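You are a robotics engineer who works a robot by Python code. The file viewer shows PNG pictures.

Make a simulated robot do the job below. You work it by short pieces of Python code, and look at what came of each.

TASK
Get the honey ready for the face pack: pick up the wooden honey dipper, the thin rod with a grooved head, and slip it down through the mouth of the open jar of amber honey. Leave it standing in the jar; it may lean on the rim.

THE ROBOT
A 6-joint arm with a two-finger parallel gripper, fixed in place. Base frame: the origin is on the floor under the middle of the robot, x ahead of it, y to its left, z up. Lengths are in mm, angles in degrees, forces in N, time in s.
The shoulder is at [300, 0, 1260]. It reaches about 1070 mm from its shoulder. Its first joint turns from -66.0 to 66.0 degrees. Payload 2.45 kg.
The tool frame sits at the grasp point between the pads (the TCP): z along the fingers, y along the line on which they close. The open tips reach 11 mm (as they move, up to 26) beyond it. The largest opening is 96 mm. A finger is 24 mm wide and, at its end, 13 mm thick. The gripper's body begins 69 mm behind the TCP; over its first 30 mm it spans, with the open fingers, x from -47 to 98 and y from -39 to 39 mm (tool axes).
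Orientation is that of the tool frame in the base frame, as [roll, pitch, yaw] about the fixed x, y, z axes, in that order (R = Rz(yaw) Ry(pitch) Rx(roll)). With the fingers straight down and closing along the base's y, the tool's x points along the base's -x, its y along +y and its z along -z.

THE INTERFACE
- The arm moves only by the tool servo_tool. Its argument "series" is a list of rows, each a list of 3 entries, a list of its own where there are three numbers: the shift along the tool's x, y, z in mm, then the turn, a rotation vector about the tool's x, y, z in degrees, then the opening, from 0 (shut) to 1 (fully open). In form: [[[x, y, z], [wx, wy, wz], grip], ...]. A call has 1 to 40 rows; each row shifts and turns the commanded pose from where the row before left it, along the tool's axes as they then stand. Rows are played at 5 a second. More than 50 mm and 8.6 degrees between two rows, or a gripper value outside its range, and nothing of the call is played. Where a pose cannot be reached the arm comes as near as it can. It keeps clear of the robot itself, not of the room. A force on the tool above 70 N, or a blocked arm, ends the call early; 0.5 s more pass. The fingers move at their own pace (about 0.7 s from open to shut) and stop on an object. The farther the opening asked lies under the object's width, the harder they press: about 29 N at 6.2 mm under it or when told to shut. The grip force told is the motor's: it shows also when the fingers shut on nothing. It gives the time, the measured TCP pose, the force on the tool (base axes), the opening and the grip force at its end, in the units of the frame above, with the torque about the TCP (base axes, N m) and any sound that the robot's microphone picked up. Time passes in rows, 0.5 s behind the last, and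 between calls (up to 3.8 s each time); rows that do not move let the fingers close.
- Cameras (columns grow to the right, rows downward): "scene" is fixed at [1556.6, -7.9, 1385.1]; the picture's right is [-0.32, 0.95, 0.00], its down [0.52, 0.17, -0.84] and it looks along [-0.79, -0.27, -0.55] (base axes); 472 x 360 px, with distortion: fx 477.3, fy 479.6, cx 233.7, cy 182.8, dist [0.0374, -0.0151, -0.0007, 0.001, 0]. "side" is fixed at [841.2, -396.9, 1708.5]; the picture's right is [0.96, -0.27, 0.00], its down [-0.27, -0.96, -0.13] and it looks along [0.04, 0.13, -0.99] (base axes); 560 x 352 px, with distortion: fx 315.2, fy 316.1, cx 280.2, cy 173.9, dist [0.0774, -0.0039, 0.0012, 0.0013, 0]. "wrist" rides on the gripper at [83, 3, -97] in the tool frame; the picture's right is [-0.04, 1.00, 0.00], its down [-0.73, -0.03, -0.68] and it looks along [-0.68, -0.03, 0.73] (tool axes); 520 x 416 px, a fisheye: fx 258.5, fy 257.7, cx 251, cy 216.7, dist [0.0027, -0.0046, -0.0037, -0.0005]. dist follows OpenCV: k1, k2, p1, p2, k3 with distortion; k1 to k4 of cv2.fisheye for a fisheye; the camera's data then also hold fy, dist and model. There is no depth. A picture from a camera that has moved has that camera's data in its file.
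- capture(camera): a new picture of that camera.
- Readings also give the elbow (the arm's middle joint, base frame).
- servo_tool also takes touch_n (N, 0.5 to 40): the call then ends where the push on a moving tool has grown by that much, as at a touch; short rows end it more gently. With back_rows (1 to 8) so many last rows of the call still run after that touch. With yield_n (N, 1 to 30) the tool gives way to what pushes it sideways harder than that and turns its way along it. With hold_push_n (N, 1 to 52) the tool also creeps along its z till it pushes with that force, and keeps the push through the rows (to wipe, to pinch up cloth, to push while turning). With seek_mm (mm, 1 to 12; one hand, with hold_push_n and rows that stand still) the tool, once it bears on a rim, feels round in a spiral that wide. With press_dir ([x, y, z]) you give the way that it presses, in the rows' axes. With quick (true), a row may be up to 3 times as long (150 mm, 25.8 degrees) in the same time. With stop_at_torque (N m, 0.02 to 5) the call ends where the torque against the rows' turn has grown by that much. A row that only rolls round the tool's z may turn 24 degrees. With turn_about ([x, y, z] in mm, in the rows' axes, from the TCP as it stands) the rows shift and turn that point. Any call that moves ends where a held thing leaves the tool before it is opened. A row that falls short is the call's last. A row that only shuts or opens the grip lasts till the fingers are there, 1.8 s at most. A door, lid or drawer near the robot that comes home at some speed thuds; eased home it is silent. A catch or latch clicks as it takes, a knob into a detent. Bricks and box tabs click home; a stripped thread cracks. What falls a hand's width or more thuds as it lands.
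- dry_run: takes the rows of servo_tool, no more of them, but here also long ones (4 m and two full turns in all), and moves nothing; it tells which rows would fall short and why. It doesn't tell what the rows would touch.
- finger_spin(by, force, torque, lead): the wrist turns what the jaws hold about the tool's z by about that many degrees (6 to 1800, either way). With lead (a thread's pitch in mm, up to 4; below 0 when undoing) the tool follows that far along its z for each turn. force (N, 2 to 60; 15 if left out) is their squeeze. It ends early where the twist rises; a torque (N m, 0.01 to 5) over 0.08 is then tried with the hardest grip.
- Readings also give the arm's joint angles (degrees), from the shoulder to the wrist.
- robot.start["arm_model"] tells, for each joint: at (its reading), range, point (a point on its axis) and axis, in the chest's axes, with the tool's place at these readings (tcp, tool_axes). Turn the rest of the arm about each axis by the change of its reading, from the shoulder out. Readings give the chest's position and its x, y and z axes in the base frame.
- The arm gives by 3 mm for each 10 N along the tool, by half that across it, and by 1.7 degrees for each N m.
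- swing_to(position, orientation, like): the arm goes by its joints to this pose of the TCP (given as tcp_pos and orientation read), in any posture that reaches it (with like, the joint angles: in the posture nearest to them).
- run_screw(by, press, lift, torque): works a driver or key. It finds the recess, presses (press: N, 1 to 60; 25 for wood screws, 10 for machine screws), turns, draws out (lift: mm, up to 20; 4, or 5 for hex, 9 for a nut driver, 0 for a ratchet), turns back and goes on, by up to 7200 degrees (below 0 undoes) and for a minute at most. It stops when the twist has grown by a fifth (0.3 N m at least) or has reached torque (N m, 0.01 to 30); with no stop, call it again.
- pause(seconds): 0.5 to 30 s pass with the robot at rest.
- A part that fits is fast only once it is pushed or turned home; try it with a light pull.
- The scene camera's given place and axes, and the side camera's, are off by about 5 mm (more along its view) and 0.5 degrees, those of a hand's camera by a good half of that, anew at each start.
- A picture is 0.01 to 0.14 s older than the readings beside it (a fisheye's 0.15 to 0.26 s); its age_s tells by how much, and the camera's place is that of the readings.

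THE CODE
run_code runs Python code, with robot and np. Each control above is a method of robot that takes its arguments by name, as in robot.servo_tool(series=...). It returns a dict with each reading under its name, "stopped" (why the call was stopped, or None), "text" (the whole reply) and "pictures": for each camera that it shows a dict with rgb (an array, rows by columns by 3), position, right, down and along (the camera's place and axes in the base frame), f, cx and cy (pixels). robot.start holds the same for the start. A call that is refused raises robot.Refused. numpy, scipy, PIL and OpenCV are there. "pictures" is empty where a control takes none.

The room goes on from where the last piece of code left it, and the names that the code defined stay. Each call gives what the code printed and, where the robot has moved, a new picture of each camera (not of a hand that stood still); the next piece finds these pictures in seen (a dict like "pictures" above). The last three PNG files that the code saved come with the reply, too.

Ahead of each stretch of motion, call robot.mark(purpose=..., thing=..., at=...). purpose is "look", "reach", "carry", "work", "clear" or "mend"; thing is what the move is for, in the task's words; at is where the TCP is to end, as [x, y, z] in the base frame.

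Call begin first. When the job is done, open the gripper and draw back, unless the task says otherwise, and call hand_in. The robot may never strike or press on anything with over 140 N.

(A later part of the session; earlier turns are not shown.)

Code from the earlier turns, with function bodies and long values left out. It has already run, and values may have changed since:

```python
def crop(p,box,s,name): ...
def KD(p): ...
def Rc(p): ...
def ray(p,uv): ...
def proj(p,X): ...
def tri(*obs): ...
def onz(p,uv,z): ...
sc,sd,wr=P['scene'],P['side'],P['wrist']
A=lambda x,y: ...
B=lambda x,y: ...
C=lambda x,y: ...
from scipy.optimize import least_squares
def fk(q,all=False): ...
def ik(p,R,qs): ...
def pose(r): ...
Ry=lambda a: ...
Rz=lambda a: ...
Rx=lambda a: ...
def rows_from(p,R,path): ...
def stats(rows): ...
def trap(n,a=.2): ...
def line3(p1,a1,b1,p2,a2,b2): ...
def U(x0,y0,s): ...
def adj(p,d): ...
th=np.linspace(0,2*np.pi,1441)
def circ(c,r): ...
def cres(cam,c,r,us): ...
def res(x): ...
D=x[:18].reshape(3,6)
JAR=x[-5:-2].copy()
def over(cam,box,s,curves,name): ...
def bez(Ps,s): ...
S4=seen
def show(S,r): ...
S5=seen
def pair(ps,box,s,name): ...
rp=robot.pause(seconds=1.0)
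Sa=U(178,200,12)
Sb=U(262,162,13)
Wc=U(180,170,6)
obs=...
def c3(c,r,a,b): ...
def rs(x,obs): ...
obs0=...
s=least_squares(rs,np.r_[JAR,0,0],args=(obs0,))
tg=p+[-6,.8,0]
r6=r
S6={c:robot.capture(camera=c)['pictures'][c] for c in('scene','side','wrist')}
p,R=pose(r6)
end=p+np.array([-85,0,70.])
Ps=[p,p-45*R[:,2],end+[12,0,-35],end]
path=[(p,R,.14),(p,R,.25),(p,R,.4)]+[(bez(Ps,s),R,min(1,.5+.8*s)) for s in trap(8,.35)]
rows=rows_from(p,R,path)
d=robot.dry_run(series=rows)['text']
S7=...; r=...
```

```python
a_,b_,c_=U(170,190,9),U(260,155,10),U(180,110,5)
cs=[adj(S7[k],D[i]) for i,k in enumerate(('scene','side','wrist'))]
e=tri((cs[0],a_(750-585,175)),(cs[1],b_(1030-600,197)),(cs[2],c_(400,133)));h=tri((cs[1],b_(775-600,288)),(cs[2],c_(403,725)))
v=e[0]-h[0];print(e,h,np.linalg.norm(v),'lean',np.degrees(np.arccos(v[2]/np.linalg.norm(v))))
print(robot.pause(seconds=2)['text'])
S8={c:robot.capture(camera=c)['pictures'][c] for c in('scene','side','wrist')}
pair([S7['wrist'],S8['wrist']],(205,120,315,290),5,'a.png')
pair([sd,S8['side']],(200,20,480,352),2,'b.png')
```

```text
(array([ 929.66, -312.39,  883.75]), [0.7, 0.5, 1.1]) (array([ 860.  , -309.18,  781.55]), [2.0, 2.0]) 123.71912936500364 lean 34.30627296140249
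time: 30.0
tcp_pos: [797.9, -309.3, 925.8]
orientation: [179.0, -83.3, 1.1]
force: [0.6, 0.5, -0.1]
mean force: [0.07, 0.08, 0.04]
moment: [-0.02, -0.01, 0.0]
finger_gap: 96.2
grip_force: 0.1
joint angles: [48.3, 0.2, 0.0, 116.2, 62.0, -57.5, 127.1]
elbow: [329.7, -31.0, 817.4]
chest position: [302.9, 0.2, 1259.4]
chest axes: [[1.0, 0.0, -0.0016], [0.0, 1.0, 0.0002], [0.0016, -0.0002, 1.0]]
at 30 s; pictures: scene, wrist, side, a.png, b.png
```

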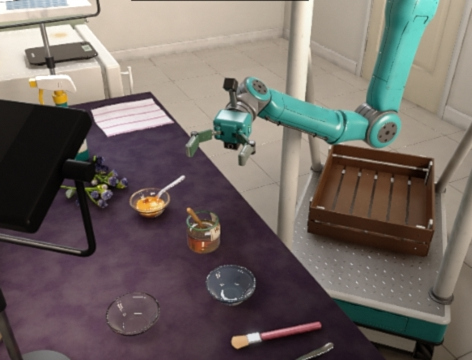

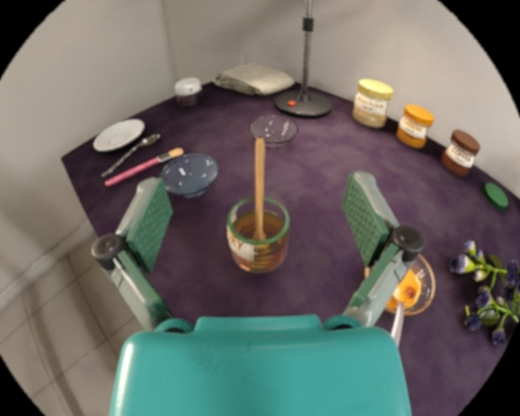

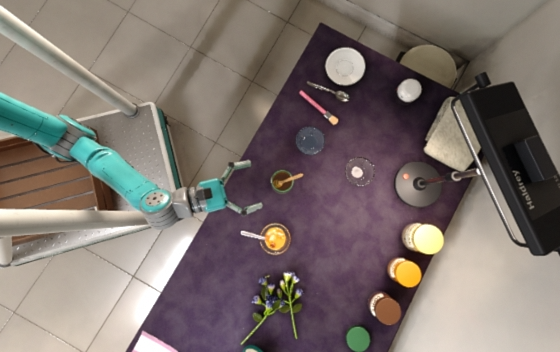

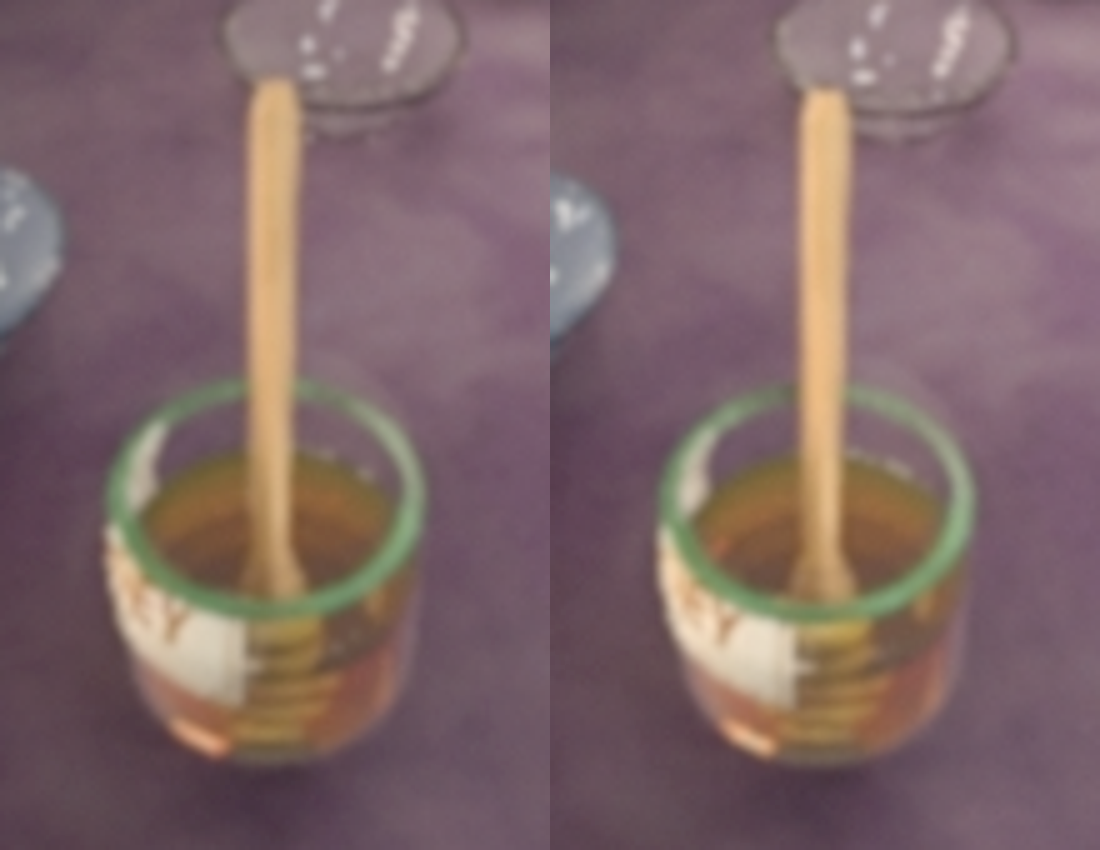

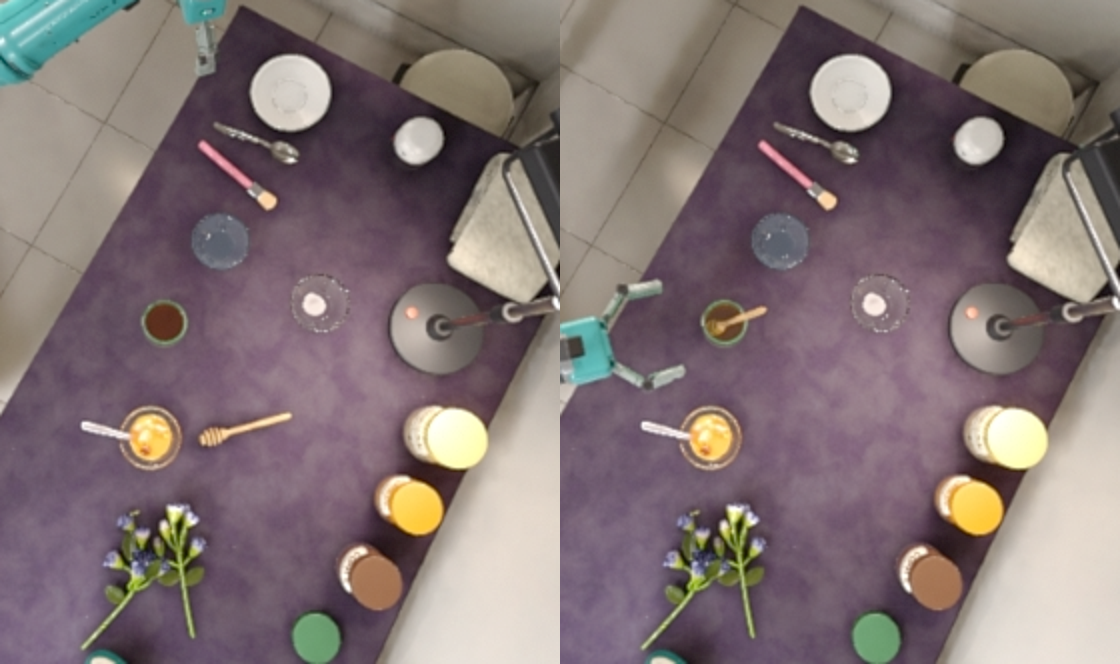

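Request:
hand_in()

```text
Handed in.
```

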